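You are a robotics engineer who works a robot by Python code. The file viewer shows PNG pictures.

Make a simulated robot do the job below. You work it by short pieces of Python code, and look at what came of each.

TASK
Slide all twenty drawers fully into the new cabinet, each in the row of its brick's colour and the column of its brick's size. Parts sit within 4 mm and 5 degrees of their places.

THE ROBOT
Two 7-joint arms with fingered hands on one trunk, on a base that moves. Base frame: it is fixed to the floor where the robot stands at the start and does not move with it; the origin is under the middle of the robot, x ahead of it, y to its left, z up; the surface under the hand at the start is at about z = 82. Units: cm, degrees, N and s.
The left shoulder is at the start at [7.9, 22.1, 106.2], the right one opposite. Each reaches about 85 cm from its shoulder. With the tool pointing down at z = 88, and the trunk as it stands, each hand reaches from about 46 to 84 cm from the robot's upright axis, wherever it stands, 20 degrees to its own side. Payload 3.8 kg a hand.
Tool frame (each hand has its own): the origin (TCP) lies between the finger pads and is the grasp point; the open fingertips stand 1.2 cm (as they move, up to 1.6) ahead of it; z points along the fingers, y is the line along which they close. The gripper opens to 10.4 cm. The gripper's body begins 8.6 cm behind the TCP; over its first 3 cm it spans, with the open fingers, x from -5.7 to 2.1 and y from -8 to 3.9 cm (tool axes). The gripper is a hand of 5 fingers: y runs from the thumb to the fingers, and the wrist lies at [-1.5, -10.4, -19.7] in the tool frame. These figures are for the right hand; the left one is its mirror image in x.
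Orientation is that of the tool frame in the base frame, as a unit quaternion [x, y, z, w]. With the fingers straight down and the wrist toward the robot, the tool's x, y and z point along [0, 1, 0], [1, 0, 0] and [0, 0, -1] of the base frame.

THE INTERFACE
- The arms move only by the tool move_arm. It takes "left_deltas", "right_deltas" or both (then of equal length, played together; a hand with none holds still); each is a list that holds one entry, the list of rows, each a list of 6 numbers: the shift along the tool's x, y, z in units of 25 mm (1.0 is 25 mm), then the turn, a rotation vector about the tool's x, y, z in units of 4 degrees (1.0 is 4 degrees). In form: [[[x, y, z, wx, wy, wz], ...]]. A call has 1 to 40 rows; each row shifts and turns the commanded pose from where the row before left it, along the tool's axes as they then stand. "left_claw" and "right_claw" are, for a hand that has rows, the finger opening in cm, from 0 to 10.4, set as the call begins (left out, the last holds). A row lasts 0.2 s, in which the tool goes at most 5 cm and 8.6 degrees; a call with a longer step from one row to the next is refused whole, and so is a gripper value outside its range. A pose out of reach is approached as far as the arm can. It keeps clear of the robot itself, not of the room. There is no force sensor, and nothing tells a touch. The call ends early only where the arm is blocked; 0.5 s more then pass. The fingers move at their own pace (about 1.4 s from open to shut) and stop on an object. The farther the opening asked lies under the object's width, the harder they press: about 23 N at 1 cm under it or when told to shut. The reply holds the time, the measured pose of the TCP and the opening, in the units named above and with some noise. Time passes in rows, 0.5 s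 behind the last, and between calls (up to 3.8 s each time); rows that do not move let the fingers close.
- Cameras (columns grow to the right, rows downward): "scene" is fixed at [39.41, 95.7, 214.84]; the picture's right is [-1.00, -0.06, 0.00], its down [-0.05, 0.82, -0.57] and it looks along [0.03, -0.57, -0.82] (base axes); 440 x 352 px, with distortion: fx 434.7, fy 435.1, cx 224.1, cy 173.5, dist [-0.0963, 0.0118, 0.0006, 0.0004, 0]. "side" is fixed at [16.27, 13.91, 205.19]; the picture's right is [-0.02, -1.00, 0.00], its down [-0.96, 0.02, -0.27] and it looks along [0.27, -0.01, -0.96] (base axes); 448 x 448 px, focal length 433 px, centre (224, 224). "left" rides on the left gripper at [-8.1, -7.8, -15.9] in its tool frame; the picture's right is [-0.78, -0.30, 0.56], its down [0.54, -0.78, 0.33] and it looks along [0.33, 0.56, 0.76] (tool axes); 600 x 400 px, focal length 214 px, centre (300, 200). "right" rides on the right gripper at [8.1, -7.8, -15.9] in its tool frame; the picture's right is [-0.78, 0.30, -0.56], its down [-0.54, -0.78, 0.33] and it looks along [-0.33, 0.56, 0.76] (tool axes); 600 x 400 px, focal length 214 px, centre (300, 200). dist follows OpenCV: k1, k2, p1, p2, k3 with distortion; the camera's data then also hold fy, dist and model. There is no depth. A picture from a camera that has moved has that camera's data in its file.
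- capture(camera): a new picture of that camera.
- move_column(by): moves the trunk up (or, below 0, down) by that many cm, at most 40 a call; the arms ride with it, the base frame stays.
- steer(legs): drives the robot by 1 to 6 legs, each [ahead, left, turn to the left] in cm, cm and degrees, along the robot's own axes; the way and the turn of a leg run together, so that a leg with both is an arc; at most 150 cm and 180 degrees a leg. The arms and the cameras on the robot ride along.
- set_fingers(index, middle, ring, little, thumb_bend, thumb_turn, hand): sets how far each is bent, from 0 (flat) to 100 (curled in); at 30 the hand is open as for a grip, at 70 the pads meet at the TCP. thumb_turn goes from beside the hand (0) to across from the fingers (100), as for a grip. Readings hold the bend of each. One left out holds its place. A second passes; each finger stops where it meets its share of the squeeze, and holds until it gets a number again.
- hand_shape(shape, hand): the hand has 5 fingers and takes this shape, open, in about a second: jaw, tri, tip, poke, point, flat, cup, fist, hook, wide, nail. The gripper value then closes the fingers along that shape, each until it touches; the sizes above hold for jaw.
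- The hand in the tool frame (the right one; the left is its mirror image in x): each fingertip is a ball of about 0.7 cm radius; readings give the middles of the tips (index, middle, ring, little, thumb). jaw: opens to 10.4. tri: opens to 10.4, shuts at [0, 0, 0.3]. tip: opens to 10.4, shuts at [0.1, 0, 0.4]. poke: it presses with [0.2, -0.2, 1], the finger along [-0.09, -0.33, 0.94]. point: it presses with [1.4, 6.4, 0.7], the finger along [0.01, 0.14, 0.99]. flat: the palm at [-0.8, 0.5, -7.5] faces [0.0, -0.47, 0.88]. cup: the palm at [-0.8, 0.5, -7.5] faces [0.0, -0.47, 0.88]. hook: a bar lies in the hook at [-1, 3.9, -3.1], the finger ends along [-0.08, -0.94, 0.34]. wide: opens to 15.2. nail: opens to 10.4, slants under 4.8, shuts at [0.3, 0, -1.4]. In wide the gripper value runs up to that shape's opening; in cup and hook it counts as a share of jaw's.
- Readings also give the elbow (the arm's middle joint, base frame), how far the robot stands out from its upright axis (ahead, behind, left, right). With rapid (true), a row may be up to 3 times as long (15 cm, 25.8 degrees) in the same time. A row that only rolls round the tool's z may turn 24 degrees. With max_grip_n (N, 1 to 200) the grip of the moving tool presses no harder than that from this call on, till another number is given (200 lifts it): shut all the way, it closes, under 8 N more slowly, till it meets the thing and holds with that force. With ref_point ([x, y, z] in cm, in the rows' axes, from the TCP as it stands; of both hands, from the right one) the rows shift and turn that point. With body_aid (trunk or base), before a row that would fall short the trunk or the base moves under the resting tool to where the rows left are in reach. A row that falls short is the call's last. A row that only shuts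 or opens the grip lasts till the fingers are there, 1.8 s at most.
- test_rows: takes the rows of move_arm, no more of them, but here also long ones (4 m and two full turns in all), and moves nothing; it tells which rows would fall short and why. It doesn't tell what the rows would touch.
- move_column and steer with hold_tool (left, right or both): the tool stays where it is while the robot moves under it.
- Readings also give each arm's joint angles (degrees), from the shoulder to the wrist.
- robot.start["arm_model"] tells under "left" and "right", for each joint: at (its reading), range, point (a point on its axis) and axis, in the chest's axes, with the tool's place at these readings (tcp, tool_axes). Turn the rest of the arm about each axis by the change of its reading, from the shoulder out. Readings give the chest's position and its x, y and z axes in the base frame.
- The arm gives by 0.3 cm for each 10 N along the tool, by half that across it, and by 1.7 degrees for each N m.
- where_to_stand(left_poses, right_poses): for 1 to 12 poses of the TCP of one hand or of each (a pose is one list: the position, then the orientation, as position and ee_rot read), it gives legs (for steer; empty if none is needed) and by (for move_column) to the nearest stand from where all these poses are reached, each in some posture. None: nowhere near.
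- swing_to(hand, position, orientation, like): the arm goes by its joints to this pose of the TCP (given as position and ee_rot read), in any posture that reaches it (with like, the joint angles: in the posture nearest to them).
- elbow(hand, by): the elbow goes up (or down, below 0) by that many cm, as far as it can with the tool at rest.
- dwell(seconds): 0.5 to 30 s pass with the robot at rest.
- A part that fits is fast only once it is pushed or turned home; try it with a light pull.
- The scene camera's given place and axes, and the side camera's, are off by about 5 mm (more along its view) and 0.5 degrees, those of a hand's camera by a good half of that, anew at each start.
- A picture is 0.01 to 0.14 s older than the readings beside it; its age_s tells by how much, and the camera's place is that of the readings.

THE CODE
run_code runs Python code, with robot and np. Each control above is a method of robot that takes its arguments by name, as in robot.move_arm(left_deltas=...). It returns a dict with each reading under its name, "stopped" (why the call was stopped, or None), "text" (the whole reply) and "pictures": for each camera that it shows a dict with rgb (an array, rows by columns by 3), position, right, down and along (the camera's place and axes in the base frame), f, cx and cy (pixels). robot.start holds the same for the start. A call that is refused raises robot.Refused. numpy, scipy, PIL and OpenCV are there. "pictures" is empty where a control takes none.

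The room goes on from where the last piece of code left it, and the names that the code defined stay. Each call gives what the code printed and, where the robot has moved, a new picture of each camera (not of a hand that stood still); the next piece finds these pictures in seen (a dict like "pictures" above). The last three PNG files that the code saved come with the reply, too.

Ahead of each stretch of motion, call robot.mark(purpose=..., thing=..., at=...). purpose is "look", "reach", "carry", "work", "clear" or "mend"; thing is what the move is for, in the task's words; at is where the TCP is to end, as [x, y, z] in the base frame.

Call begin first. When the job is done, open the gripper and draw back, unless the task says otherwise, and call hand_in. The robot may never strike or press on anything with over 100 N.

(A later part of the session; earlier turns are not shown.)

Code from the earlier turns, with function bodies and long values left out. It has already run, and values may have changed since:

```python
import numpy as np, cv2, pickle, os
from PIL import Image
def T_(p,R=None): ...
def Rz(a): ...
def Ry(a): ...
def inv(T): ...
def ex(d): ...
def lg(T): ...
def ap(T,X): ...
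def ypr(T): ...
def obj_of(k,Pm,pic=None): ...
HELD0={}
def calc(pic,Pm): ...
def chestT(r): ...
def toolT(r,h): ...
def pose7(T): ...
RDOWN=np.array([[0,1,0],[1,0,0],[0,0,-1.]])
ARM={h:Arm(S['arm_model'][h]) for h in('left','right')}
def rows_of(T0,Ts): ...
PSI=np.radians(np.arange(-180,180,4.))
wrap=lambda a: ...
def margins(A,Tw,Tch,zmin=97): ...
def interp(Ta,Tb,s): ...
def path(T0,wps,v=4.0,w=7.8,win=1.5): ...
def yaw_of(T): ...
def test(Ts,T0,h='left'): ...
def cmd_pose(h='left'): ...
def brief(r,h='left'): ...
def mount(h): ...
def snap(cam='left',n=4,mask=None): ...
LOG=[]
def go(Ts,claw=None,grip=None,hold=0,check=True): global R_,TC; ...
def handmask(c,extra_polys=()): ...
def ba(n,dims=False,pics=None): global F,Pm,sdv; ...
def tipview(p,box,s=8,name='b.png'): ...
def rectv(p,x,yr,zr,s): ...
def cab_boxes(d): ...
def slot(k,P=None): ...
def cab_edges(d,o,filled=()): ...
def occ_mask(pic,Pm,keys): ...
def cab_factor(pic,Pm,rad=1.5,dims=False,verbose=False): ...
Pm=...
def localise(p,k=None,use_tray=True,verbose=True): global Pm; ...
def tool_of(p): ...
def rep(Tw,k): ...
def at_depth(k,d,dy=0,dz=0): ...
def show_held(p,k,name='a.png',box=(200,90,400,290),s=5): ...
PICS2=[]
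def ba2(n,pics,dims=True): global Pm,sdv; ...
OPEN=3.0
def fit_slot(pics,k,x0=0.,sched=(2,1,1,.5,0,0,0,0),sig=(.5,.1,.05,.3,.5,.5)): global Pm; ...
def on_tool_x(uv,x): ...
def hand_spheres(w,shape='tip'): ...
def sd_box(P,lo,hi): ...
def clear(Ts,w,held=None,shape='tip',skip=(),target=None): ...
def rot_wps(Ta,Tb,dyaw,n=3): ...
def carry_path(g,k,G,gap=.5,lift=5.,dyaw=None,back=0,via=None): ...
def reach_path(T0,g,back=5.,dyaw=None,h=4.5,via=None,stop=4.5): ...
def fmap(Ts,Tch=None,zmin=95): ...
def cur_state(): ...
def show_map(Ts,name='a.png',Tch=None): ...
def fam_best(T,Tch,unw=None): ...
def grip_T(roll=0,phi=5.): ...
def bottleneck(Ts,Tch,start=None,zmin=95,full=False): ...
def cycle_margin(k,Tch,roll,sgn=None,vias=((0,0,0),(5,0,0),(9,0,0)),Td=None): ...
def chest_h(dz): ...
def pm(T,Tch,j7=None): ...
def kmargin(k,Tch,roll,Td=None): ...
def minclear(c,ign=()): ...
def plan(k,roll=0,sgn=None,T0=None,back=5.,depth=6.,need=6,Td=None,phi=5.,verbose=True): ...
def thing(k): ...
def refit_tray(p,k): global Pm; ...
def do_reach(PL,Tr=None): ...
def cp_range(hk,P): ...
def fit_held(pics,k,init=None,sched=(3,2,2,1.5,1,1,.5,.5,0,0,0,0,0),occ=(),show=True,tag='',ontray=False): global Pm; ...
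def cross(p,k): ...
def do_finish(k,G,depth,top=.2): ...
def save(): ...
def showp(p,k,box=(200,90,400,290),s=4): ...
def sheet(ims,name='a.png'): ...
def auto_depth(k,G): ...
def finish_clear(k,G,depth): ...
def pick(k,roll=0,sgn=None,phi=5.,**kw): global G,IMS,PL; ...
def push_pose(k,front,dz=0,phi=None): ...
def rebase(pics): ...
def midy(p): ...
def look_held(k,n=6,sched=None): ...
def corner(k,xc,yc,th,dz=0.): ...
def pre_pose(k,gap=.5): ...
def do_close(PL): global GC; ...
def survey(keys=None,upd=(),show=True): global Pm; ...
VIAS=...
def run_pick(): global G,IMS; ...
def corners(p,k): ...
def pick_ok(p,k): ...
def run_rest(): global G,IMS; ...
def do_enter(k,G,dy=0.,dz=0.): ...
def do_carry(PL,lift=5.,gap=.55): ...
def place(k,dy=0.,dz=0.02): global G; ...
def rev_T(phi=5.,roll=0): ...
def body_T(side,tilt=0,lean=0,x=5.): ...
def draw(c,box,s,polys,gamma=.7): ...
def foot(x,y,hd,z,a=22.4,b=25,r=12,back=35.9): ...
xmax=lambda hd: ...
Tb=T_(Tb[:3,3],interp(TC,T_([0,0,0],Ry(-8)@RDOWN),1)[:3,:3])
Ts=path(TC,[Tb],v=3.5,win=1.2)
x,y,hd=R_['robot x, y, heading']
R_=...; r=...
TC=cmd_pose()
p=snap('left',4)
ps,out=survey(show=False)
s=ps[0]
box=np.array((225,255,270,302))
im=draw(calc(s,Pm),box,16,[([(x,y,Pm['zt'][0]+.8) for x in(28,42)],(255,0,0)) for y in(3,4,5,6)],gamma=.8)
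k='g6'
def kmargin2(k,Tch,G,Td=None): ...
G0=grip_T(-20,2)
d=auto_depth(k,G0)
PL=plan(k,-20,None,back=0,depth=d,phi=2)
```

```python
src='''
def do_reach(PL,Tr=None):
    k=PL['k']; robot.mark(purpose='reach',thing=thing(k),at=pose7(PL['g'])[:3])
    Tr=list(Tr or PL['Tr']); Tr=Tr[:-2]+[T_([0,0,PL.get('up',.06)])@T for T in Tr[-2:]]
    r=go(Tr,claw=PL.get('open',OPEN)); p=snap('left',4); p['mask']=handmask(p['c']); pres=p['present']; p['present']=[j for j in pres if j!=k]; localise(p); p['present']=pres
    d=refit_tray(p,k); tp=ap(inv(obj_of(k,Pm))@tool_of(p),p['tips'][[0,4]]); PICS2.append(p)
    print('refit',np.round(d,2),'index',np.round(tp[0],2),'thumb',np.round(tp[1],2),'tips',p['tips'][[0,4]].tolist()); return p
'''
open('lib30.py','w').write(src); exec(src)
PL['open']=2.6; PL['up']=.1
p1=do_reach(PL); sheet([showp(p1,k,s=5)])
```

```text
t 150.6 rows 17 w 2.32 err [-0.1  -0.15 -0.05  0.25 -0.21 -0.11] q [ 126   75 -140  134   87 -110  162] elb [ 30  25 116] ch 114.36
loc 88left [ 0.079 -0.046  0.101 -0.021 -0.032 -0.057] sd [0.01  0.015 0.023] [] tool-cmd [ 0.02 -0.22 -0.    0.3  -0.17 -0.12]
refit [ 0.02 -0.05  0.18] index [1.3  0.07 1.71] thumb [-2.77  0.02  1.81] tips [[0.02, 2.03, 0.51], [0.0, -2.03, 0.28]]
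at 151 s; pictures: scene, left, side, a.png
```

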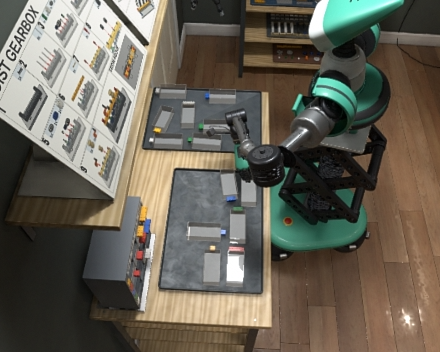

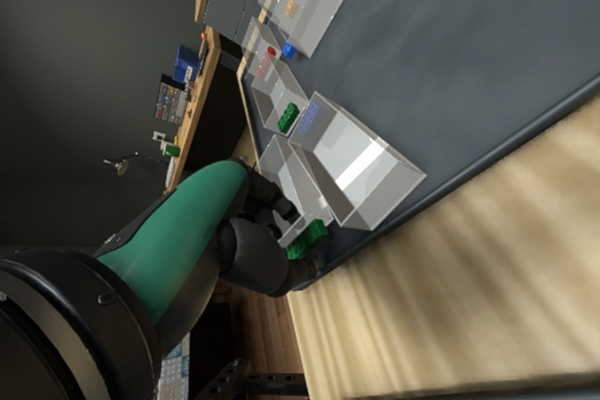

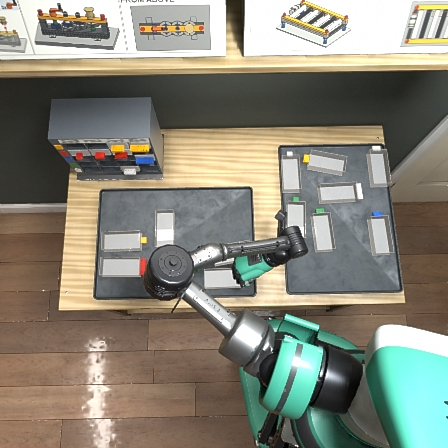

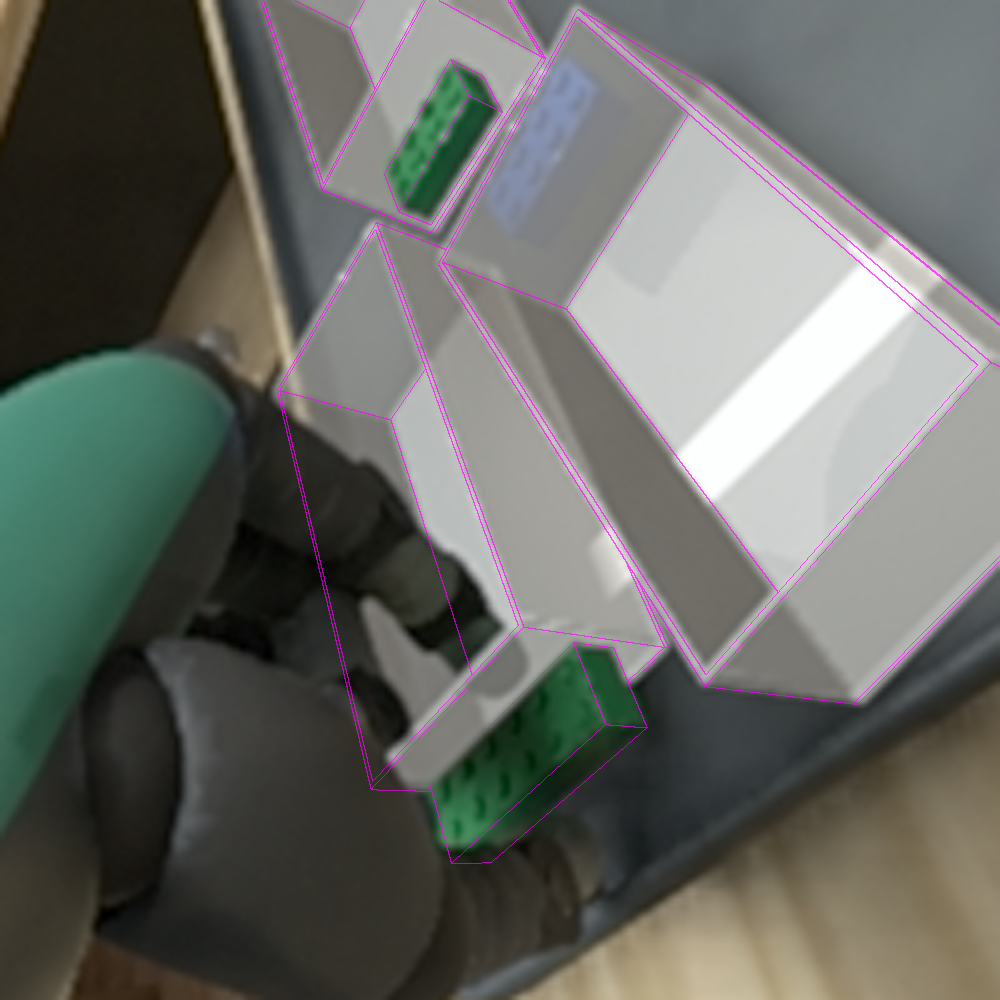

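```python
p2=do_close(PL)
Th=HELD0['h'+k]@ex(Pm['h'+k]); Gt=inv(Th)
for via in VIAS[:9]:
    Ts=carry_path(TC,k,Gt,.55,5.,PL['dc'],via=via)
    print(via,len(Ts),minclear(clear(Ts[2:-3],1.5,Th)),round(bottleneck([TC]+Ts+[at_depth(k,5.3)@Gt],chestT(R_),cur_state())),test(Ts+[at_depth(k,PL['depth'])@Gt,push_pose(k,-5.5,2.4),push_pose(k,-5.5),push_pose(k,0)],TC)[:100])
sheet([showp(p2,k,s=5)])
```

```text
t 152.6 rows 1 w 1.37 err [-0.11 -0.12  0.01  0.25  0.02 -0.11] q [ 126   76 -140  134   86 -110  162] elb [ 30  25 116] ch 114.41
  [-0.11, 1.35, 0.33] [0.01, -1.42, 0.23]
held g6 [ 0.037 -0.145  0.023  0.339 -0.433  0.096] cp [-0.14 -0.11  0.33] rms [7.1] [1453]
(0, 0, 0) 17 1.9 -10 left hand would fall short: row 3, 4, 5, 6, 7, 8, 9, 10, 11, 12, 13, 14, 15, 16, 17, 18, 19, 20, 21 
(0, 0, 4) 17 2.46 -15 left hand would fall short: row 3, 4, 5, 6, 7, 8, 9, 10, 11, 12, 13, 14, 15, 16, 17, 18, 19, 20, 21 
(3, 0, 0) 17 1.89 -9 left hand would fall short: row 3, 4, 5, 6, 7, 8, 9, 10, 11, 12, 13, 14, 15, 16, 17, 18, 19, 20, 21 
(3, 0, 4) 17 2.25 -11 left hand would fall short: row 3, 4, 5, 6, 7, 8, 9, 10, 11, 12, 13, 14, 15, 16, 17, 18, 19, 20, 21 
(6, 0, 0) 17 1.88 -6 left hand would fall short: row 3, 4, 5, 6, 7, 8, 9, 10, 11, 12, 13, 14, 15, 16, 17, 18, 19, 20, 21 
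(9, 0, 0) 18 1.33 -11 left hand would fall short: row 3, 4, 5, 6, 7, 8, 9, 10, 11, 12, 13, 14, 15, 16, 17, 18, 19, 20, 21,
(12, 0, 0) 18 -0.72 -7 left hand would fall short: row 3, 4, 5 (row 3: joint 3, 6 at its end (1 is at the shoulder); short 
(6, 0, 4) 17 1.41 -14 left hand would fall short: row 3, 4, 5, 6, 7, 8, 9, 10, 11, 12, 13, 14, 15, 16, 17, 18, 19, 20, 21 
(9, 0, 4) 18 -0.18 -12 left hand would fall short: row 3, 4, 5, 6, 7, 8, 9, 10, 11, 12, 13, 14, 15, 16, 17, 18, 19, 20, 21,
at 153 s; pictures: scene, right, left, side, a.png
```

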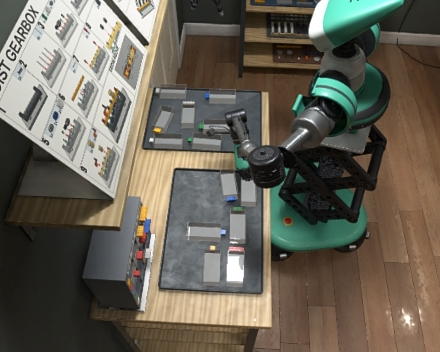

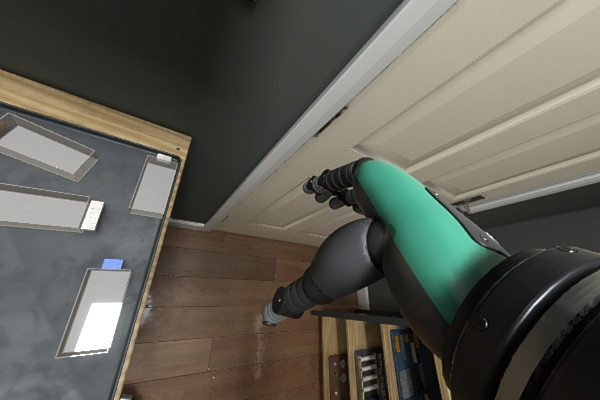

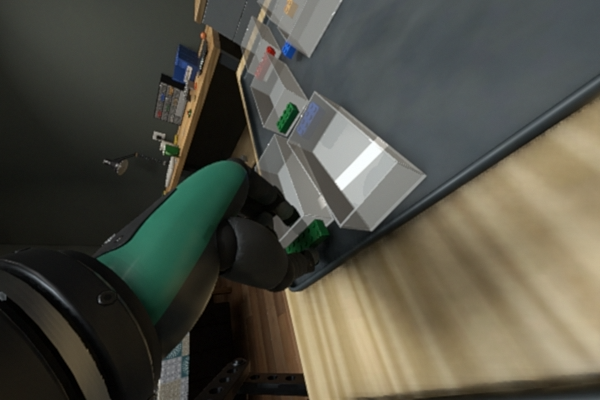

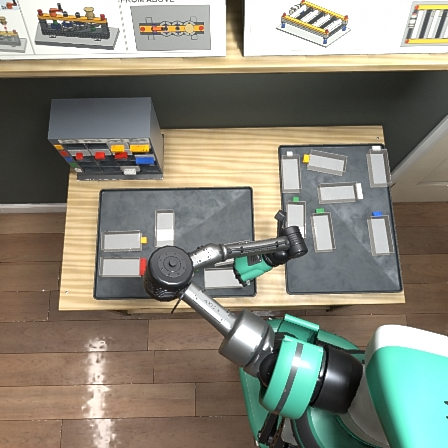

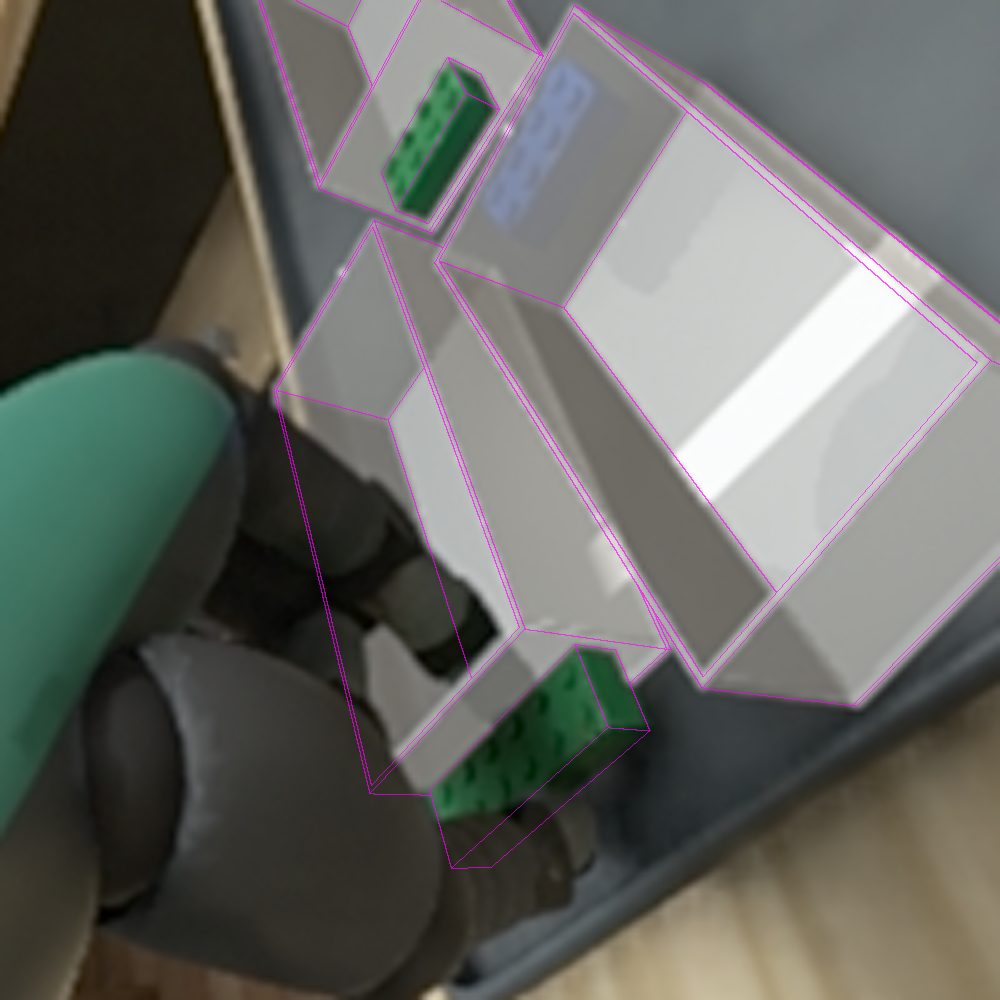

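```python
Ts=carry_path(TC,k,Gt,.55,5.,PL['dc'],via=(12,0,0))
print(robot.test_rows(left_deltas=[rows_of(TC,Ts)])['text'][:900])
print(cur_state(),np.degrees(PSI[cur_state()[1]]))
for T in [TC,T_([0,0,4])@TC,Ts[3],Ts[5]]:
    Q,m,E=margins(ARM['left'],T,chestT(R_),95)
    for i in range(len(PSI)):
        if 80<=np.degrees(PSI[i])<=140 and i%2==0: print(int(round(np.degrees(PSI[i]))),np.round(Q[1,i]).astype(int),int(m[1,i]),np.round(Q[3,i,:3]).astype(int),int(m[3,i]),np.round(E[i]).astype(int))
    print()
```

```text
left hand would fall short: row 3, 4 (row 3: joint 3, 6 at its end (1 is at the shoulder); short by 0.9 cm and 1.0 degrees; another posture of the arm reaches the last pose; with body_aid the robot looks for a place from which the rows are in reach)
left fingertips at the last pose, as now bent (base frame): [[55.0, 35.6, 91.0], [53.1, 34.6, 97.1], [52.9, 36.0, 98.3], [53.0, 36.9, 99.1], [52.2, 36.1, 91.0]]
(np.int64(3), np.int64(71)) 104.0
84 [ 221  102  128  134   76 -127  159] -51 [ 41  78 -52] -11 [ 27  26 108]
92 [-100  100   87  134   81 -120  161] -33 [ 80  80 -93] -4 [ 29  26 111]
100 [ -62  103   48  134   85 -113  162] 2 [ 118   77 -132] 2 [ 30  25 115]
108 [ -45  109   29  134   89 -106  162] 9 [ 135   71 -151] -3 [ 31  24 118]
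116 [-37 116  19 134  93 -99 162] 9 [ 143   64 -161] -13 [ 32  22 121]
124 [-32 123  13 134  97 -92 161] 10 [ 148   57 -167] -19 [ 33  20 124]
132 [-30 131   9 134 101 -85 160] 11 [ 150   49 -171] -24 [ 33  18 127]
140 [-28 138   6 134 105 -78 159] 8 [ 152   42 -174] -27 [ 33  15 130]

84 [ 226  100  130  136   83 -130  160] -56 [ 46  80 -50] -15 [ 27  27 109]
92 [ -85   98   80  136   87 -123  161] -19 [  95   82 -100] -8 [ 28  27 113]
100 [ -46  102   39  136   91 -116  161] -1 [ 134   78 -141] -1 [ 29  26 117]
108 [ -31  109   23  136   95 -109  161] 5 [ 149   71 -157] -10 [ 30  25 120]
116 [ -24  116   15  136   98 -102  160] 11 [ 156   64 -165] -18 [ 30  23 124]
124 [-21 124  10 136 102 -95 159] 11 [ 159   56 -170] -23 [ 30  21 127]
132 [-19 131   6 136 106 -89 157] 11 [ 161   49 -174] -26 [ 31  19 130]
140 [-18 139   3 136 110 -82 155] 8 [ 162   41 -177] -29 [ 31  16 132]

84 [ 225   99  135  131   71 -131  138] -54 [ 45  81 -45] -15 [ 27  27 110]
92 [ -77   96   75  131   77 -124  140] -11 [ 103   84 -105] -9 [ 28  27 114]
100 [ -36  101   32  131   82 -117  142] -2 [ 144   79 -148] -2 [ 28  26 117]
108 [ -24  108   18  131   86 -111  143] 4 [ 156   72 -162] -15 [ 29  25 121]
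116 [ -19  115   10  131   90 -104  143] 11 [ 161   65 -170] -22 [ 29  24 124]
124 [-17 123   6 131  94 -97 143] 18 [ 163   57 -174] -27 [ 29  22 127]
132 [-16 131   3 131  98 -90 142] 16 [ 164   49 -177] -30 [ 30  19 130]
140 [-16 138   0 131 102 -83 141] 8 [164  42 180] -32 [ 30  16 132]

84 [ 223   98  139  123   56 -124  112] -52 [ 43  82 -41] -8 [ 27  27 110]
92 [ -71   95   70  123   63 -118  116] -5 [ 109   85 -110] -3 [ 27  27 114]
100 [ -31  101   27  123   68 -112  119] 2 [ 149   79 -153] -5 [ 28  27 117]
108 [ -20  107   14  123   74 -106  121] 9 [ 160   73 -166] -19 [ 28  26 121]
116 [-17 115   7 123  78 -99 123] 15 [ 163   65 -173] -25 [ 29  24 124]
124 [-15 122   3 123  83 -93 124] 22 [ 165   58 -177] -30 [ 29  22 127]
132 [-15 129  -1 123  87 -86 124] 17 [165  51 179] -32 [ 29  20 130]
140 [-16 137  -4 123  92 -80 124] 10 [164  43 176] -29 [ 30  17 132]
at 153 s; pictures: scene, side
```

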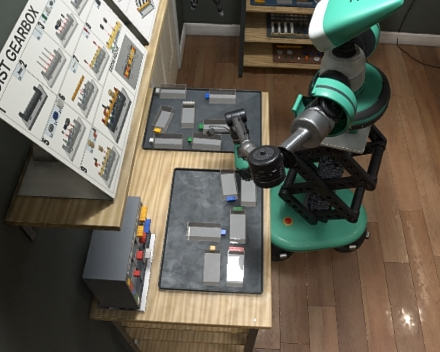

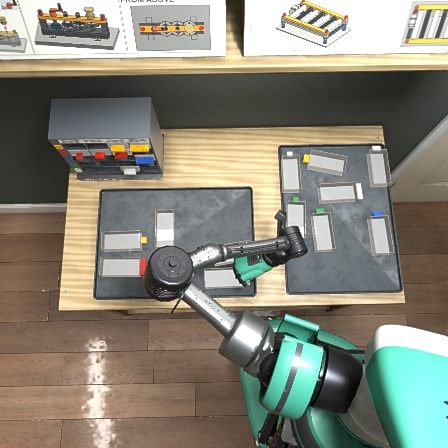

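```python
src='''
def carry_path(g,k,G,gap=.5,lift=5.,dyaw=None,back=0,via=None,tilt=None):
    pi=pre_pose(k,gap)@G; a=T_([0,0,lift])@g; b=T_([-2.2-back,0,max(0,89.6-pi[2,3])])@pi
    if tilt is not None: a=a@ex(np.r_[0,0,0,tilt])
    if dyaw is None: dyaw=wrap(yaw_of(b)-yaw_of(a))
    else: dyaw+=wrap(yaw_of(b)-yaw_of(a)-dyaw)
    mids=rot_wps(a,b,dyaw,4)
    if via is not None:
        for m,s in zip(mids,(.75,1,.75)): m[:3,3]+=np.array(via)*s
    return path(g,[(a,3.)]+mids+[b,(T_([-1,0,0])@pi,2.5),(pi,1.5)])
'''
open('lib31.py','w').write(src); exec(src)
for tilt in[(0,5,0),(0,-5,0),(0,9,0),(0,-9,0)]:
  for via in[(3,0,0),(6,0,0),(9,0,0),(9,-4,0),(12,-6,0)]:
    Ts=carry_path(TC,k,Gt,.55,4.8,PL['dc'],via=via,tilt=tilt)
    print(tilt,via,len(Ts),list(clear(Ts[2:-3],1.5,Th).items())[:2],round(bottleneck([TC]+Ts+[at_depth(k,5.3)@Gt],chestT(R_),cur_state())),test(Ts+[at_depth(k,PL['depth'])@Gt,push_pose(k,-5.5,2.4),push_pose(k,-5.5),push_pose(k,0)],TC)[:70])
```

```text
(0, 5, 0) (3, 0, 0) 17 [('b4', (1.53, 0, 40)), ('g4', (1.96, 0, 72))] -8 left hand would fall short: row 3, 4, 5, 6, 7, 8, 9, 10, 11, 12, 13, 1
(0, 5, 0) (6, 0, 0) 17 [('b4', (1.51, 0, 34)), ('g4', (1.96, 0, 72))] -14 left hand would fall short: row 3, 4, 5, 6, 7, 8, 9, 10, 11, 12, 13, 1
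(0, 5, 0) (9, 0, 0) 18 [('cab', (1.33, 10, 73)), ('b4', (1.46, 0, 34))] -4 left hand would fall short: row 3, 4, 5, 6, 7, 8, 9 (row 3: joint 3, 6
(0, 5, 0) (9, -4, 0) 17 [('b4', (1.5, 0, 28)), ('cab', (1.61, 10, 72))] -1 every row is in reach
(0, 5, 0) (12, -6, 0) 18 [('cab', (0.21, 10, 75)), ('b4', (1.46, 0, 28))] -1 every row is in reach
(0, -5, 0) (3, 0, 0) 17 [('g4', (1.73, 0, 74)), ('b4', (1.88, 0, 48))] -32 left hand would fall short: row 3, 4, 5, 6, 7, 8, 9, 10, 11, 12, 13, 1
(0, -5, 0) (6, 0, 0) 17 [('g4', (1.73, 0, 74)), ('b4', (1.78, 1, 38))] -7 left hand would fall short: row 3, 4, 5, 6, 7, 8, 9, 10, 11, 12, 13, 1
(0, -5, 0) (9, 0, 0) 18 [('cab', (1.32, 10, 72)), ('b4', (1.72, 1, 50))] -12 left hand would fall short: row 3, 4, 5, 6, 7, 8, 9, 10, 11, 12, 13, 1
(0, -5, 0) (9, -4, 0) 17 [('cab', (1.61, 10, 72)), ('b4', (1.73, 0, 56))] -8 left hand would fall short: row 3, 4 (row 3: joint 3, 6 at its end (1 
(0, -5, 0) (12, -6, 0) 18 [('cab', (0.2, 10, 74)), ('b4', (1.69, 1, 44))] -1 every row is in reach
(0, 9, 0) (3, 0, 0) 17 [('b4', (1.39, 0, 46)), ('g4', (1.92, 0, 70))] -11 left hand would fall short: row 3, 4, 5, 6, 7, 8, 9, 10, 11, 12, 13, 1
(0, 9, 0) (6, 0, 0) 17 [('b4', (1.36, 0, 34)), ('g4', (1.97, 0, 72))] -5 left hand would fall short: row 3, 4, 5, 6, 7, 8, 9, 10, 11, 12, 13, 1
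(0, 9, 0) (9, 0, 0) 18 [('b4', (1.32, 0, 34)), ('cab', (1.33, 10, 73))] -10 left hand would fall short: row 3, 4, 5, 6, 7, 8 (row 3: joint 3, 6 at
(0, 9, 0) (9, -4, 0) 17 [('b4', (1.35, 0, 28)), ('cab', (1.61, 10, 73))] -2 every row is in reach
(0, 9, 0) (12, -6, 0) 18 [('cab', (0.21, 10, 75)), ('b4', (1.31, 0, 34))] -1 every row is in reach
(0, -9, 0) (3, 0, 0) 17 [('g4', (1.58, 0, 74)), ('b4', (1.74, 1, 38))] -9 left hand would fall short: row 3, 4, 5, 6, 7, 8, 9, 10, 11, 12, 13, 1
(0, -9, 0) (6, 0, 0) 17 [('g4', (1.59, 0, 74)), ('b4', (1.64, 1, 38))] -20 left hand would fall short: row 3, 4, 5, 6, 7, 8, 9, 10, 11, 12, 13, 1
(0, -9, 0) (9, 0, 0) 18 [('cab', (1.31, 10, 72)), ('b4', (1.57, 1, 50))] -16 left hand would fall short: row 3, 4, 5, 6, 7, 8, 9, 10, 11, 12, 13, 1
(0, -9, 0) (9, -4, 0) 17 [('b4', (1.58, 0, 56)), ('cab', (1.61, 10, 72))] -5 left hand would fall short: row 3, 4 (row 3: joint 3, 6 at its end (1 
(0, -9, 0) (12, -6, 0) 18 [('cab', (0.19, 10, 74)), ('b4', (1.54, 0, 56))] -3 left hand would fall short: row 3 (row 3: joint 3, 6 at its end (1 is
at 153 s; pictures: scene, side
```

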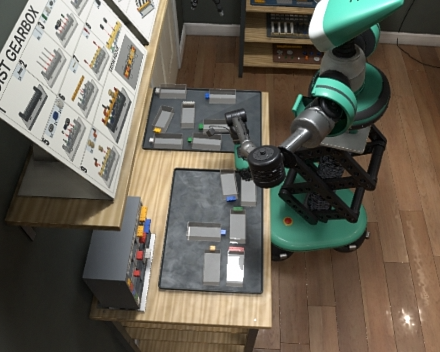

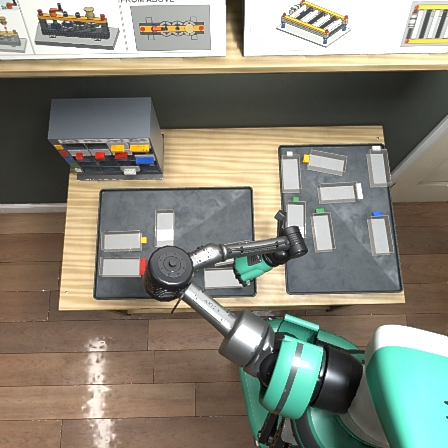

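```python
res=[]
for tilt in[(0,5,0),(5,5,0),(-5,5,0),(5,0,0),(-5,0,0),(-8,8,0),(8,8,0)]:
  for via in[(6,-8,0),(9,-4,0),(9,-8,0),(9,-12,0),(6,-12,0)]:
    Ts=carry_path(TC,k,Gt,.55,4.8,PL['dc'],via=via,tilt=tilt); c=clear(Ts[2:-3],1.5,Th)
    if minclear(c)<.9: continue
    Td=[x for a,b in zip([TC]+Ts[:-1],Ts) for x in(interp(a,b,.5),b)]
    res.append((round(bottleneck([TC]+Td,chestT(R_),cur_state(),zmin=90),1),tilt,via,len(Ts),list(c.items())[:2]))
res.sort(key=lambda r:-r[0])
for r in res[:8]:
    Ts=carry_path(TC,k,Gt,.55,4.8,PL['dc'],via=r[2],tilt=r[1]); print(r,test(Ts+[at_depth(k,PL['depth'])@Gt,push_pose(k,-5.5,2.4),push_pose(k,-5.5),push_pose(k,0)],TC)[:60])
r=res[0]; Ts=carry_path(TC,k,Gt,.55,4.8,PL['dc'],via=r[2],tilt=r[1]); Td=[x for a,b in zip([TC]+Ts[:-1],Ts) for x in(interp(a,b,.5),b)]
print(np.round(bottleneck([TC]+Td,chestT(R_),cur_state(),zmin=90,full=True)[1]).astype(int))
```

```text
(np.float64(-0.4), (-5, 5, 0), (9, -12, 0), 18, [('b4', (1.55, 0, 28)), ('inb6', (1.8, 11, 75))]) every row is in reach
(np.float64(-0.4), (-5, 0, 0), (9, -12, 0), 18, [('b4', (1.75, 0, 28)), ('inb6', (1.81, 11, 75))]) every row is in reach
(np.float64(-0.4), (-5, 0, 0), (6, -12, 0), 18, [('b4', (1.81, 0, 28)), ('inb6', (2.14, 12, 75))]) every row is in reach
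(np.float64(-0.5), (-8, 8, 0), (6, -12, 0), 18, [('b4', (1.51, 0, 28)), ('inb6', (2.11, 12, 75))]) every row is in reach
(np.float64(-0.6), (0, 5, 0), (9, -12, 0), 18, [('b4', (1.51, 0, 28)), ('inb6', (1.89, 11, 75))]) every row is in reach
(np.float64(-0.6), (-8, 8, 0), (9, -12, 0), 18, [('b4', (1.48, 0, 28)), ('inb6', (1.74, 11, 75))]) every row is in reach
(np.float64(-0.9), (0, 5, 0), (6, -12, 0), 18, [('b4', (1.52, 0, 40)), ('inb6', (2.19, 12, 75))]) every row is in reach
(np.float64(-0.9), (-5, 0, 0), (9, -8, 0), 17, [('b4', (1.76, 0, 28)), ('inb6', (1.81, 10, 75))]) every row is in reach
[[ 128   74 -143  134   87 -109  162  104    4]
 [ 128   74 -143  134   88 -110  162  104    4]
 [ 129   74 -142  134   89 -111  162  104    4]
 [ 129   73 -141  133   91 -114  161  104    1]
 [ 136   69 -147  133   95 -113  160  108    0]
 [ 135   68 -144  132   95 -115  157  108    0]
 [ 139   64 -147  130   96 -113  154  112    0]
 [ 136   63 -145  128   94 -113  150  112    2]
 [ 134   62 -142  127   91 -113  146  112    2]
 [ 133   61 -140  125   88 -113  141  112    2]
 [ 132   60 -139  123   85 -113  137  112    2]
 [ 126   63 -132  122   79 -115  132  108    0]
 [ 127   63 -132  121   76 -114  127  108    1]
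 [ 122   66 -127  121   70 -115  121  104    0]
 [ 124   67 -129  122   67 -113  116  104    2]
 [ 118   71 -121  122   61 -114  110  100    1]
 [ 109   74 -112  122   55 -114  103   96    1]
 [  81   77  -80  123   46 -115   94   88    0]
 [  78   80  -78  123   44 -111   89   88    4]
 [  71   84  -71  124   43 -107   84   88    8]
 [  43   87  -43  125   41 -102   79   88   13]
 [   6  103  -12  126   49  -87   83  104   27]
 [   6  118  -19  126   55  -71   87  120   27]
 [   2  132  -24  126   57  -55   92  136   15]
 [   1  138  -29  125   55  -44   93  144    9]
 [   4  138  -34  125   51  -39   91  144    9]
 [   7  138  -40  124   48  -34   89  144    9]
 [  10  138  -45  123   45  -29   86  144    9]
 [  12  138  -49  121   42  -23   84  144    9]
 [  15  138  -54  119   39  -18   82  144    9]
 [  16  137  -57  116   37  -12   79  144   10]
 [  18  137  -60  113   37   -8   76  144   10]
 [  19  136  -63  110   43   -3   66  144   11]
 [  18  135  -62  108   63   -2   46  144   12]
 [  13  136  -61  106   74    2   37  148   11]
 [  13  135  -60  105   69    2   43  148   12]
 [  12  135  -60  105   62    1   49  148   12]]
at 153 s; pictures: scene, side
```

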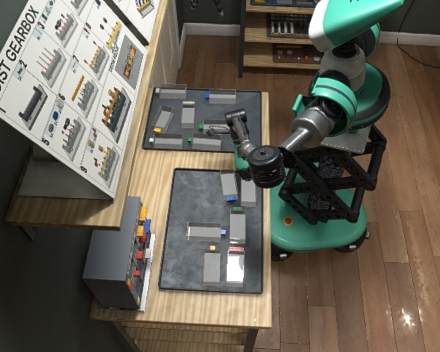

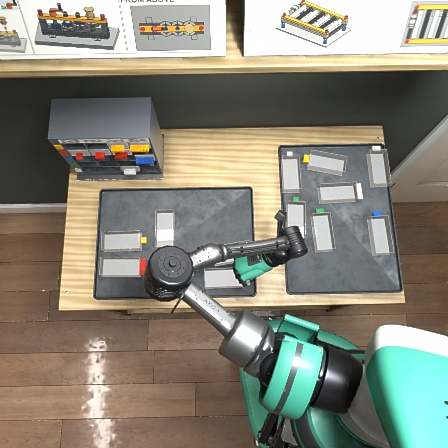

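```python
src='''
def go(Ts,claw=None,grip=None,hold=0,check=True):
    global TC,R_
    Ts=list(Ts)+[Ts[-1]]*hold
    if check:
        tx=test(Ts,TC)
        if not tx.startswith('every row'): raise RuntimeError(tx)
    while Ts:
        part,Ts=Ts[:40],Ts[40:]; kw={}
        if claw is not None: kw['left_claw']=float(claw)
        if grip is not None: kw['max_grip_n']=grip
        r=robot.move_arm(left_deltas=[rows_of(TC,part)],**kw); R_=r; TC=part[-1]; LOG.append(({k:v for k,v in r.items() if k!='pictures'},TC.copy())); claw=grip=None
        e=lg(inv(TC)@toolT(r,'left'))
        print('  t',r['time_s'],'rows',len(part),'w',r['left_width'],'err',np.round(e,2),'q',np.round(r['left_joint angles']).astype(int),'elb',np.round(r['left_elbow']).astype(int),'ch',r['chest position'][2])
        if r['stopped'] or np.linalg.norm(e[:3])>.9 or np.linalg.norm(e[3:])>3: print(r['text'][:600]); TC=cmd_pose(); raise RuntimeError('stopped: %s'%r['stopped'])
    return r
def do_carry(PL,lift=5.,gap=.55):
    k=PL['k']; Th=HELD0['h'+k]@ex(Pm['h'+k]); G=inv(Th@ex(np.array([0,0,-.08,0,.8,0]))); dc=PL['dc']; dc+=wrap(yaw_of(slot(k)@G)-yaw_of(TC)-dc); best=None
    for via in [PL['via']]+VIAS:
        Ts=carry_path(TC,k,G,gap,lift,dc,via=via,tilt=PL.get('tilt')); c=clear(Ts[2:-3],1.5,Th)
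        if minclear(c)<.8: continue
        if test(Ts+[at_depth(k,PL['depth'])@G,push_pose(k,-5.5,2.4),push_pose(k,-5.5),push_pose(k,0)],TC).startswith('every'): best=Ts; break
    if best is None: raise RuntimeError('no carry path')
    robot.mark(purpose='carry',thing=thing(k),at=pose7(at_depth(k,PL['depth'])@G)[:3]); print('carry',via,c)
    r=go(best,check=False); print(' ',r['left_fingertips'][0],r['left_fingertips'][4])
    return look_held(k)
'''
open('lib32.py','w').write(src); exec(src)
PL['via']=(9,-9,0); PL['tilt']=(-5,2,0)
p3,G=do_carry(PL,lift=4.8); corners(p3,k); sheet([showp(p3,k,s=5)])
```

```text
carry (9, -9, 0) {'inb6': (1.62, 11, 75), 'b4': (1.65, 0, 28), 'cab': (1.98, 10, 74), 'b2': (3.39, 10, 32)}
  t 156.7 rows 18 w 1.48 err [ 0.15 -0.01 -0.03 -0.08 -0.11  0.03] q [ 117  123 -106  105   64  -52   -6] elb [  9  31 109] ch 114.86
  [-0.11, 1.35, 0.33] [0.01, -1.42, 0.23]
loc 90left [ 0.023 -0.042  0.157  0.131 -0.057  0.019] sd [0.024 0.036 0.015] [('cab', 11, 0.03)] tool-cmd [ 0.04  0.04  0.08 -0.09 -0.04  0.05]
held g6 [-0.015 -0.224  0.001 -0.044  1.702 -0.318] cp [-0.2 -0.1  0.3] rms [7.3] [1865]
rear [-0.85 -0.35 -0.25] front [-11.76   1.09  -0.  ] ypr [-7.5   1.27 -0.42]
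corners [[-0.55, 2.21, -0.12], [-1.23, -2.93, -0.08], [-0.47, 2.23, 3.17], [-1.15, -2.92, 3.21]]
at 157 s; pictures: scene, left, side, a.png
```

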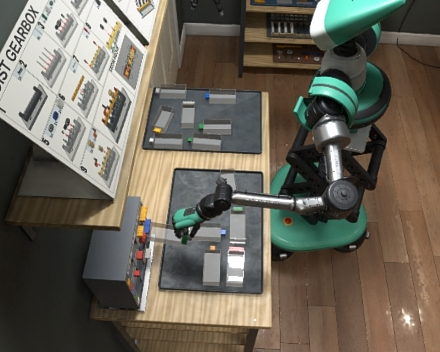

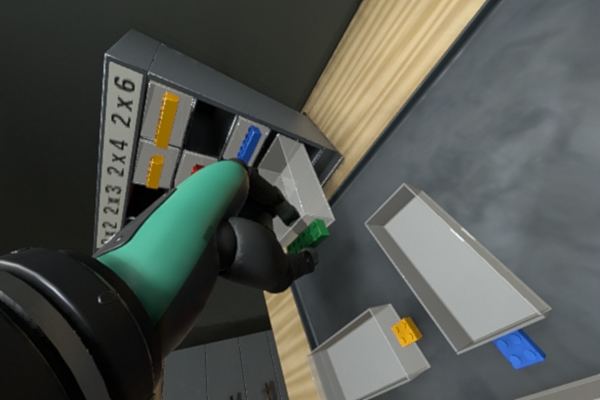

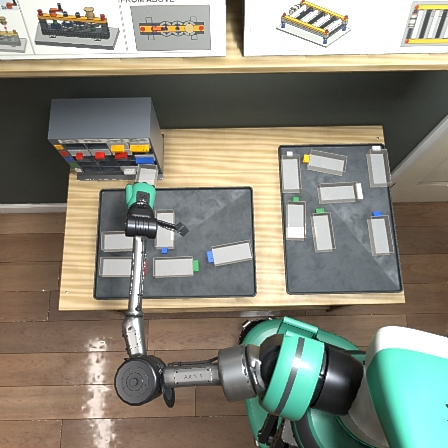

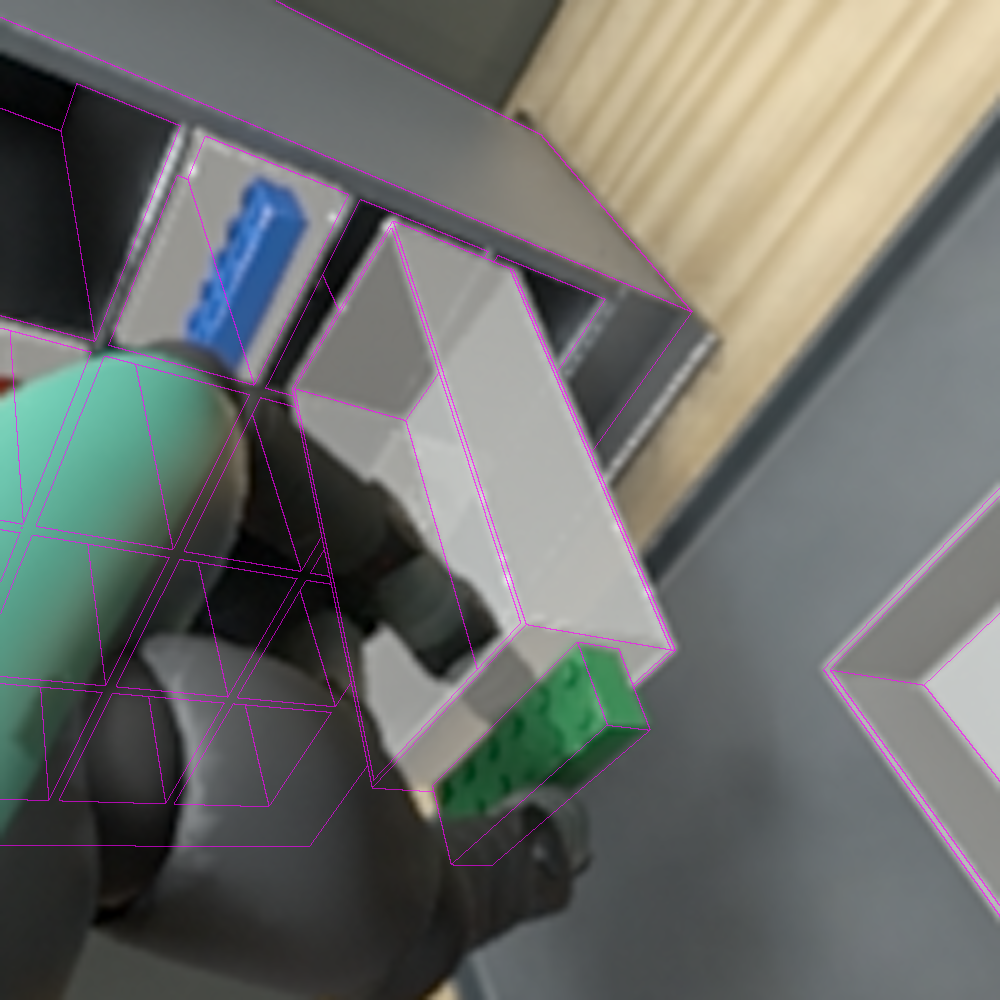

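```python
def finish_test(k,G,depth):
    T=at_depth(k,depth)@G; f0=depth-Pm['dm'][0]-.9
    Ts=[corner(k,.5,2.6,-7)@G,at_depth(k,2.9)@G,T]+path(T,[(T_([0,0,2.9])@T,2.5),(push_pose(k,f0,2.4),3),(push_pose(k,f0,-.0),2.5)],win=1.2)+[push_pose(k,-3),push_pose(k,.15)]
    return test(Ts,TC)
PL['depth']=auto_depth(k,G); tx=finish_test(k,G,PL['depth']); print(PL['depth'],tx)
if tx.startswith('every'): place(k,0,.05)
```

```text
5.4 every row is in reach
  t 158.1 rows 5 w 1.49 err [ 0.01 -0.05  0.05 -0.03  0.44  0.05] q [ 116  121 -105  104   61  -52    0] elb [ 10  31 109] ch 114.07
  [-0.11, 1.35, 0.33] [0.01, -1.42, 0.23]
loc 91left [-0.105 -0.037  0.058 -0.031  0.101  0.017] sd [0.023 0.036 0.013] [('cab', 11, 0.05)] tool-cmd [-0.03  0.03  0.01 -0.    0.3   0.09]
held g6 [-0.036 -0.227  0.006 -0.328  2.033 -1.15 ] cp [-0.18 -0.11  0.3 ] rms [6.8] [1589]
rear [ 0.8  -0.02  0.02] front [-10.15   1.1    0.1 ] ypr [-5.82  0.42  0.07]
ENTERED [[1.06, 2.56, 1.81], [0.54, -2.6, 1.81]]
  t 159.2 rows 4 w 1.49 err [-0.    0.06  0.14  0.07 -0.11  0.18] q [ 116  110 -108   98   56  -52   13] elb [ 15  31 110] ch 114.07
  t 162.2 rows 9 w 2.97 err [-0.12 -0.15  0.23 -0.07  0.07 -0.22] q [ 127  135 -115  103   87  -26  -18] elb [  4  29 104] ch 114.3
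in slot g6 [-5.71 -0.13 -0.14 -0.05 -1.88  0.63] sd [0.14 0.03 0.08] [543]
  t 163.7 rows 5 w 2.99 err [ 0.1  -0.25  0.09 -0.07  0.07 -0.22] q [ 130  122 -120   92   86  -23  -14] elb [ 11  30 105] ch 113.9
tip [-0.02, 1.97, 0.31] front by finger [-0.21  0.06  1.53]
in slot g6 [-0.08  0.01  0.   -0.04  0.2  -0.03] sd [0.09 0.03 0.05] [259]
at 164 s; pictures: scene, left, side, a.png
```

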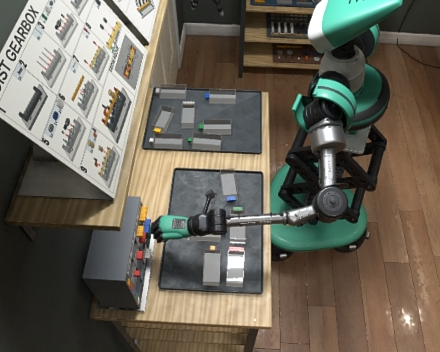

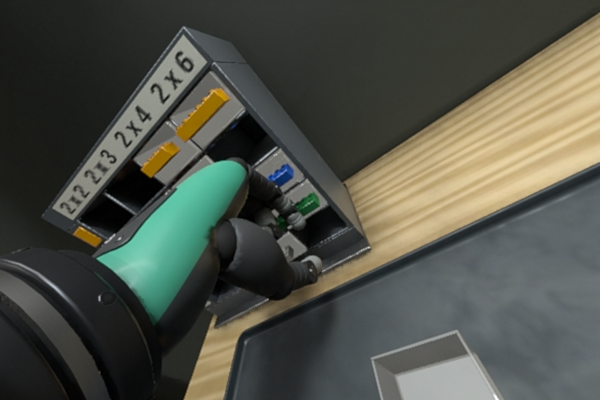

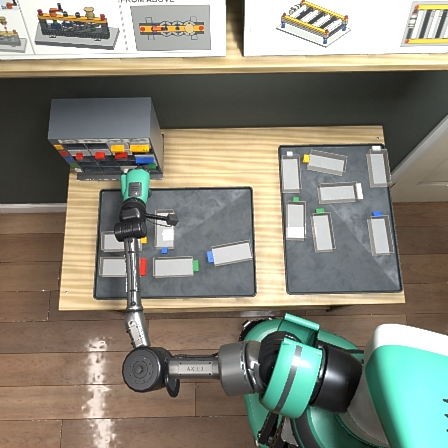

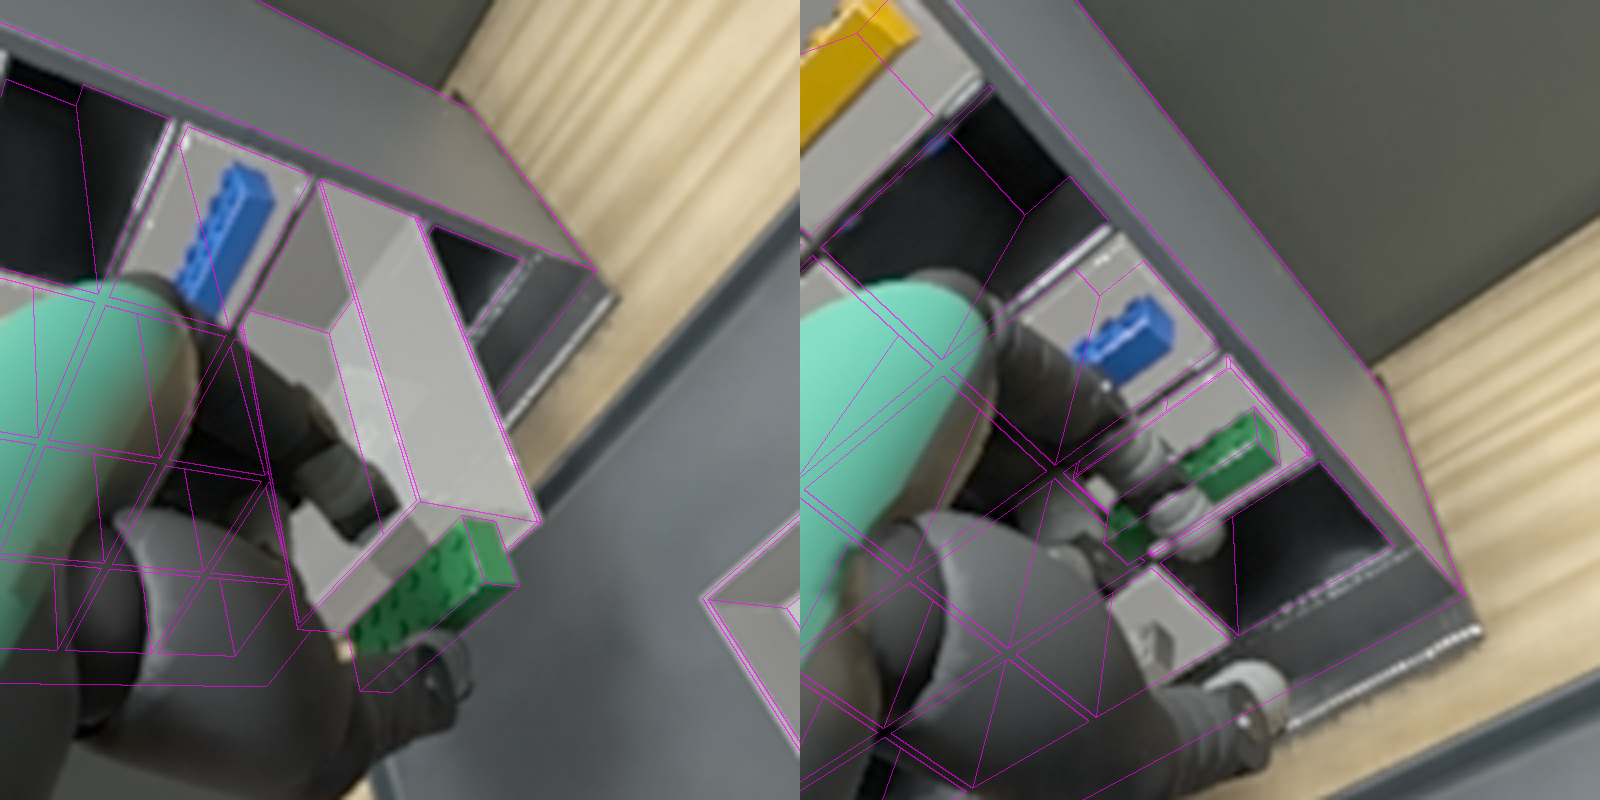

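```python
ps,out=survey(show=False)
k='g4'
for roll in(-20,-12,-6,0):
    G0=grip_T(roll); g=obj_of(k,Pm)@G0; print(roll,auto_depth(k,G0),kmargin2(k,chestT(R_),G0),clear([T_([0,0,4])@g,g],OPEN,skip=[k]))
for roll in(-12,-6):
    PL=plan(k,roll,None,depth=auto_depth(k,grip_T(roll)))
    if PL: print(np.round(bottleneck([TC]+PL['Tr'],chestT(R_),cur_state(),full=True)[1]).astype(int))
```

```text
{'b4': [0.03, 0.0, -0.08], 'g4': [0.02, 0.04, -0.01], 'b2': [-0.02, -0.05, 0.9], 'y2': [-0.0, -0.02, 0.37], 'r6': [-0.06, 0.03, -0.17], 'w2': [0.01, 0.01, 0.19], 'y3': [0.04, -0.04, -0.13], 'g2': [0.01, -0.02, -0.2], 'g3': [-0.0, 0.0, -0.03], 'b3': [0.01, -0.03, -0.17], 'w3': [0.06, -0.01, 0.07], 'w6': [0.02, -0.0, -0.02]}
-20 5.5 [26. 21. 23. 39. 27. 36.] {'b4': (0.08, 1, 18), 'b2': (4.44, 1, 4), 'r6': (10.44, 1, 3), 'y2': (11.73, 1, 4)}
-12 5.5 [17. 13. 24. 39. 27. 36.] {'b4': (0.2, 1, 17), 'b2': (4.88, 1, 3), 'r6': (10.49, 1, 2), 'y2': (12.03, 1, 3)}
-6 5.5 [11.  7. 26. 40. 27. 36.] {'b4': (0.24, 1, 17), 'b2': (5.19, 1, 3), 'r6': (10.5, 1, 2), 'y2': (12.22, 1, 3)}
0 5.5 [ 6.  1. 28. 42. 27. 36.] {'b4': (0.29, 1, 17), 'b2': (5.44, 1, 2), 'r6': (10.52, 1, 2), 'y2': (12.4, 1, 2)}
g4 roll -12 reach (3, 0, 0) 18 14 {'b2': (2.85, 6, 16), 'b4': (3.45, 13, 16), 'ing6': (4.04, 0, 0), 'inb6': (4.19, 0, 2)} 
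   carry (3, 0, 0) 17 14 {'b2': (1.84, 0, 64), 'y2': (2.09, 1, 74), 'ing6': (2.14, 11, 71), 'r6': (2.29, 1, 74)} 
   at grip {'b4': (0.2, 1, 17), 'b2': (4.88, 1, 3), 'r6': (10.49, 1, 2), 'y2': (12.03, 1, 3)}
[[ 130  122 -120   92   86  -23  -13   72   25]
 [ 106  119 -110   95  100  -12  -15   88   28]
 [  97  124 -105  101   96   -9   -9   92   23]
 [ 101  128 -106  108   55  -16   32   88   19]
 [  89  126 -100  115   26  -23   69   96   21]
 [  62  125  -85  120   13  -31  100  112   22]
 [  60  124  -81  124   19  -42  100  112   23]
 [  57  123  -77  127   24  -53  102  112   24]
 [  53  121  -72  129   30  -63  104  112   22]
 [  50  119  -67  131   36  -72  108  112   20]
 [  46  118  -62  132   42  -79  112  112   18]
 [  42  116  -57  133   48  -86  116  112   17]
 [  39  115  -53  133   55  -92  121  112   17]
 [  37  115  -50  134   61  -96  127  112   15]
 [  36  115  -49  134   68  -99  132  112   14]
 [  36  115  -49  135   73 -100  138  112   14]
 [  34  113  -50  134   72  -99  140  112   15]
 [  32  110  -51  133   70  -98  142  112   17]
 [  41  107  -59  133   66 -101  141  108   14]]
g4 roll -6 reach (9, 0, 0) 18 9 {'b2': (2.96, 6, 16), 'ing6': (3.22, 3, 0), 'inb6': (3.23, 3, 2), 'b4': (3.4, 13, 16)} 
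   carry (3, 0, 0) 17 8 {'b2': (1.84, 0, 64), 'y2': (2.09, 1, 74), 'ing6': (2.14, 11, 71), 'r6': (2.29, 1, 74)} 
   at grip {'b4': (0.24, 1, 17), 'b2': (5.19, 1, 3), 'r6': (10.5, 1, 2), 'y2': (12.22, 1, 3)}
[[ 130  122 -120   92   86  -23  -13   72   25]
 [ 106  119 -110   95  100  -12  -15   88   28]
 [  97  123 -105  101   97   -9  -10   92   24]
 [ 102  125 -106  106   56  -16   31   88   22]
 [  88  121  -99  110   29  -22   69   96   26]
 [  65  118  -83  113   19  -31   93  108   29]
 [  61  116  -78  115   24  -42   95  108   31]
 [  57  115  -73  118   28  -52   98  108   32]
 [  51  112  -66  119   33  -62  101  108   35]
 [  47  111  -61  121   37  -70  105  108   35]
 [  44  111  -57  123   42  -78  110  108   31]
 [  41  110  -53  125   47  -85  115  108   29]
 [  40  110  -51  127   52  -91  121  108   24]
 [  42  112  -53  131   57  -95  127  108   19]
 [  54  111  -63  135   61 -102  133  104   13]
 [  56  113  -66  138   65 -104  139  104    9]
 [  67  110  -79  138   61 -106  140  100    9]
 [  69  108  -84  137   58 -105  141  100   10]
 [  70  108  -86  136   57 -104  142  100   11]]
at 164 s; pictures: scene, side
```

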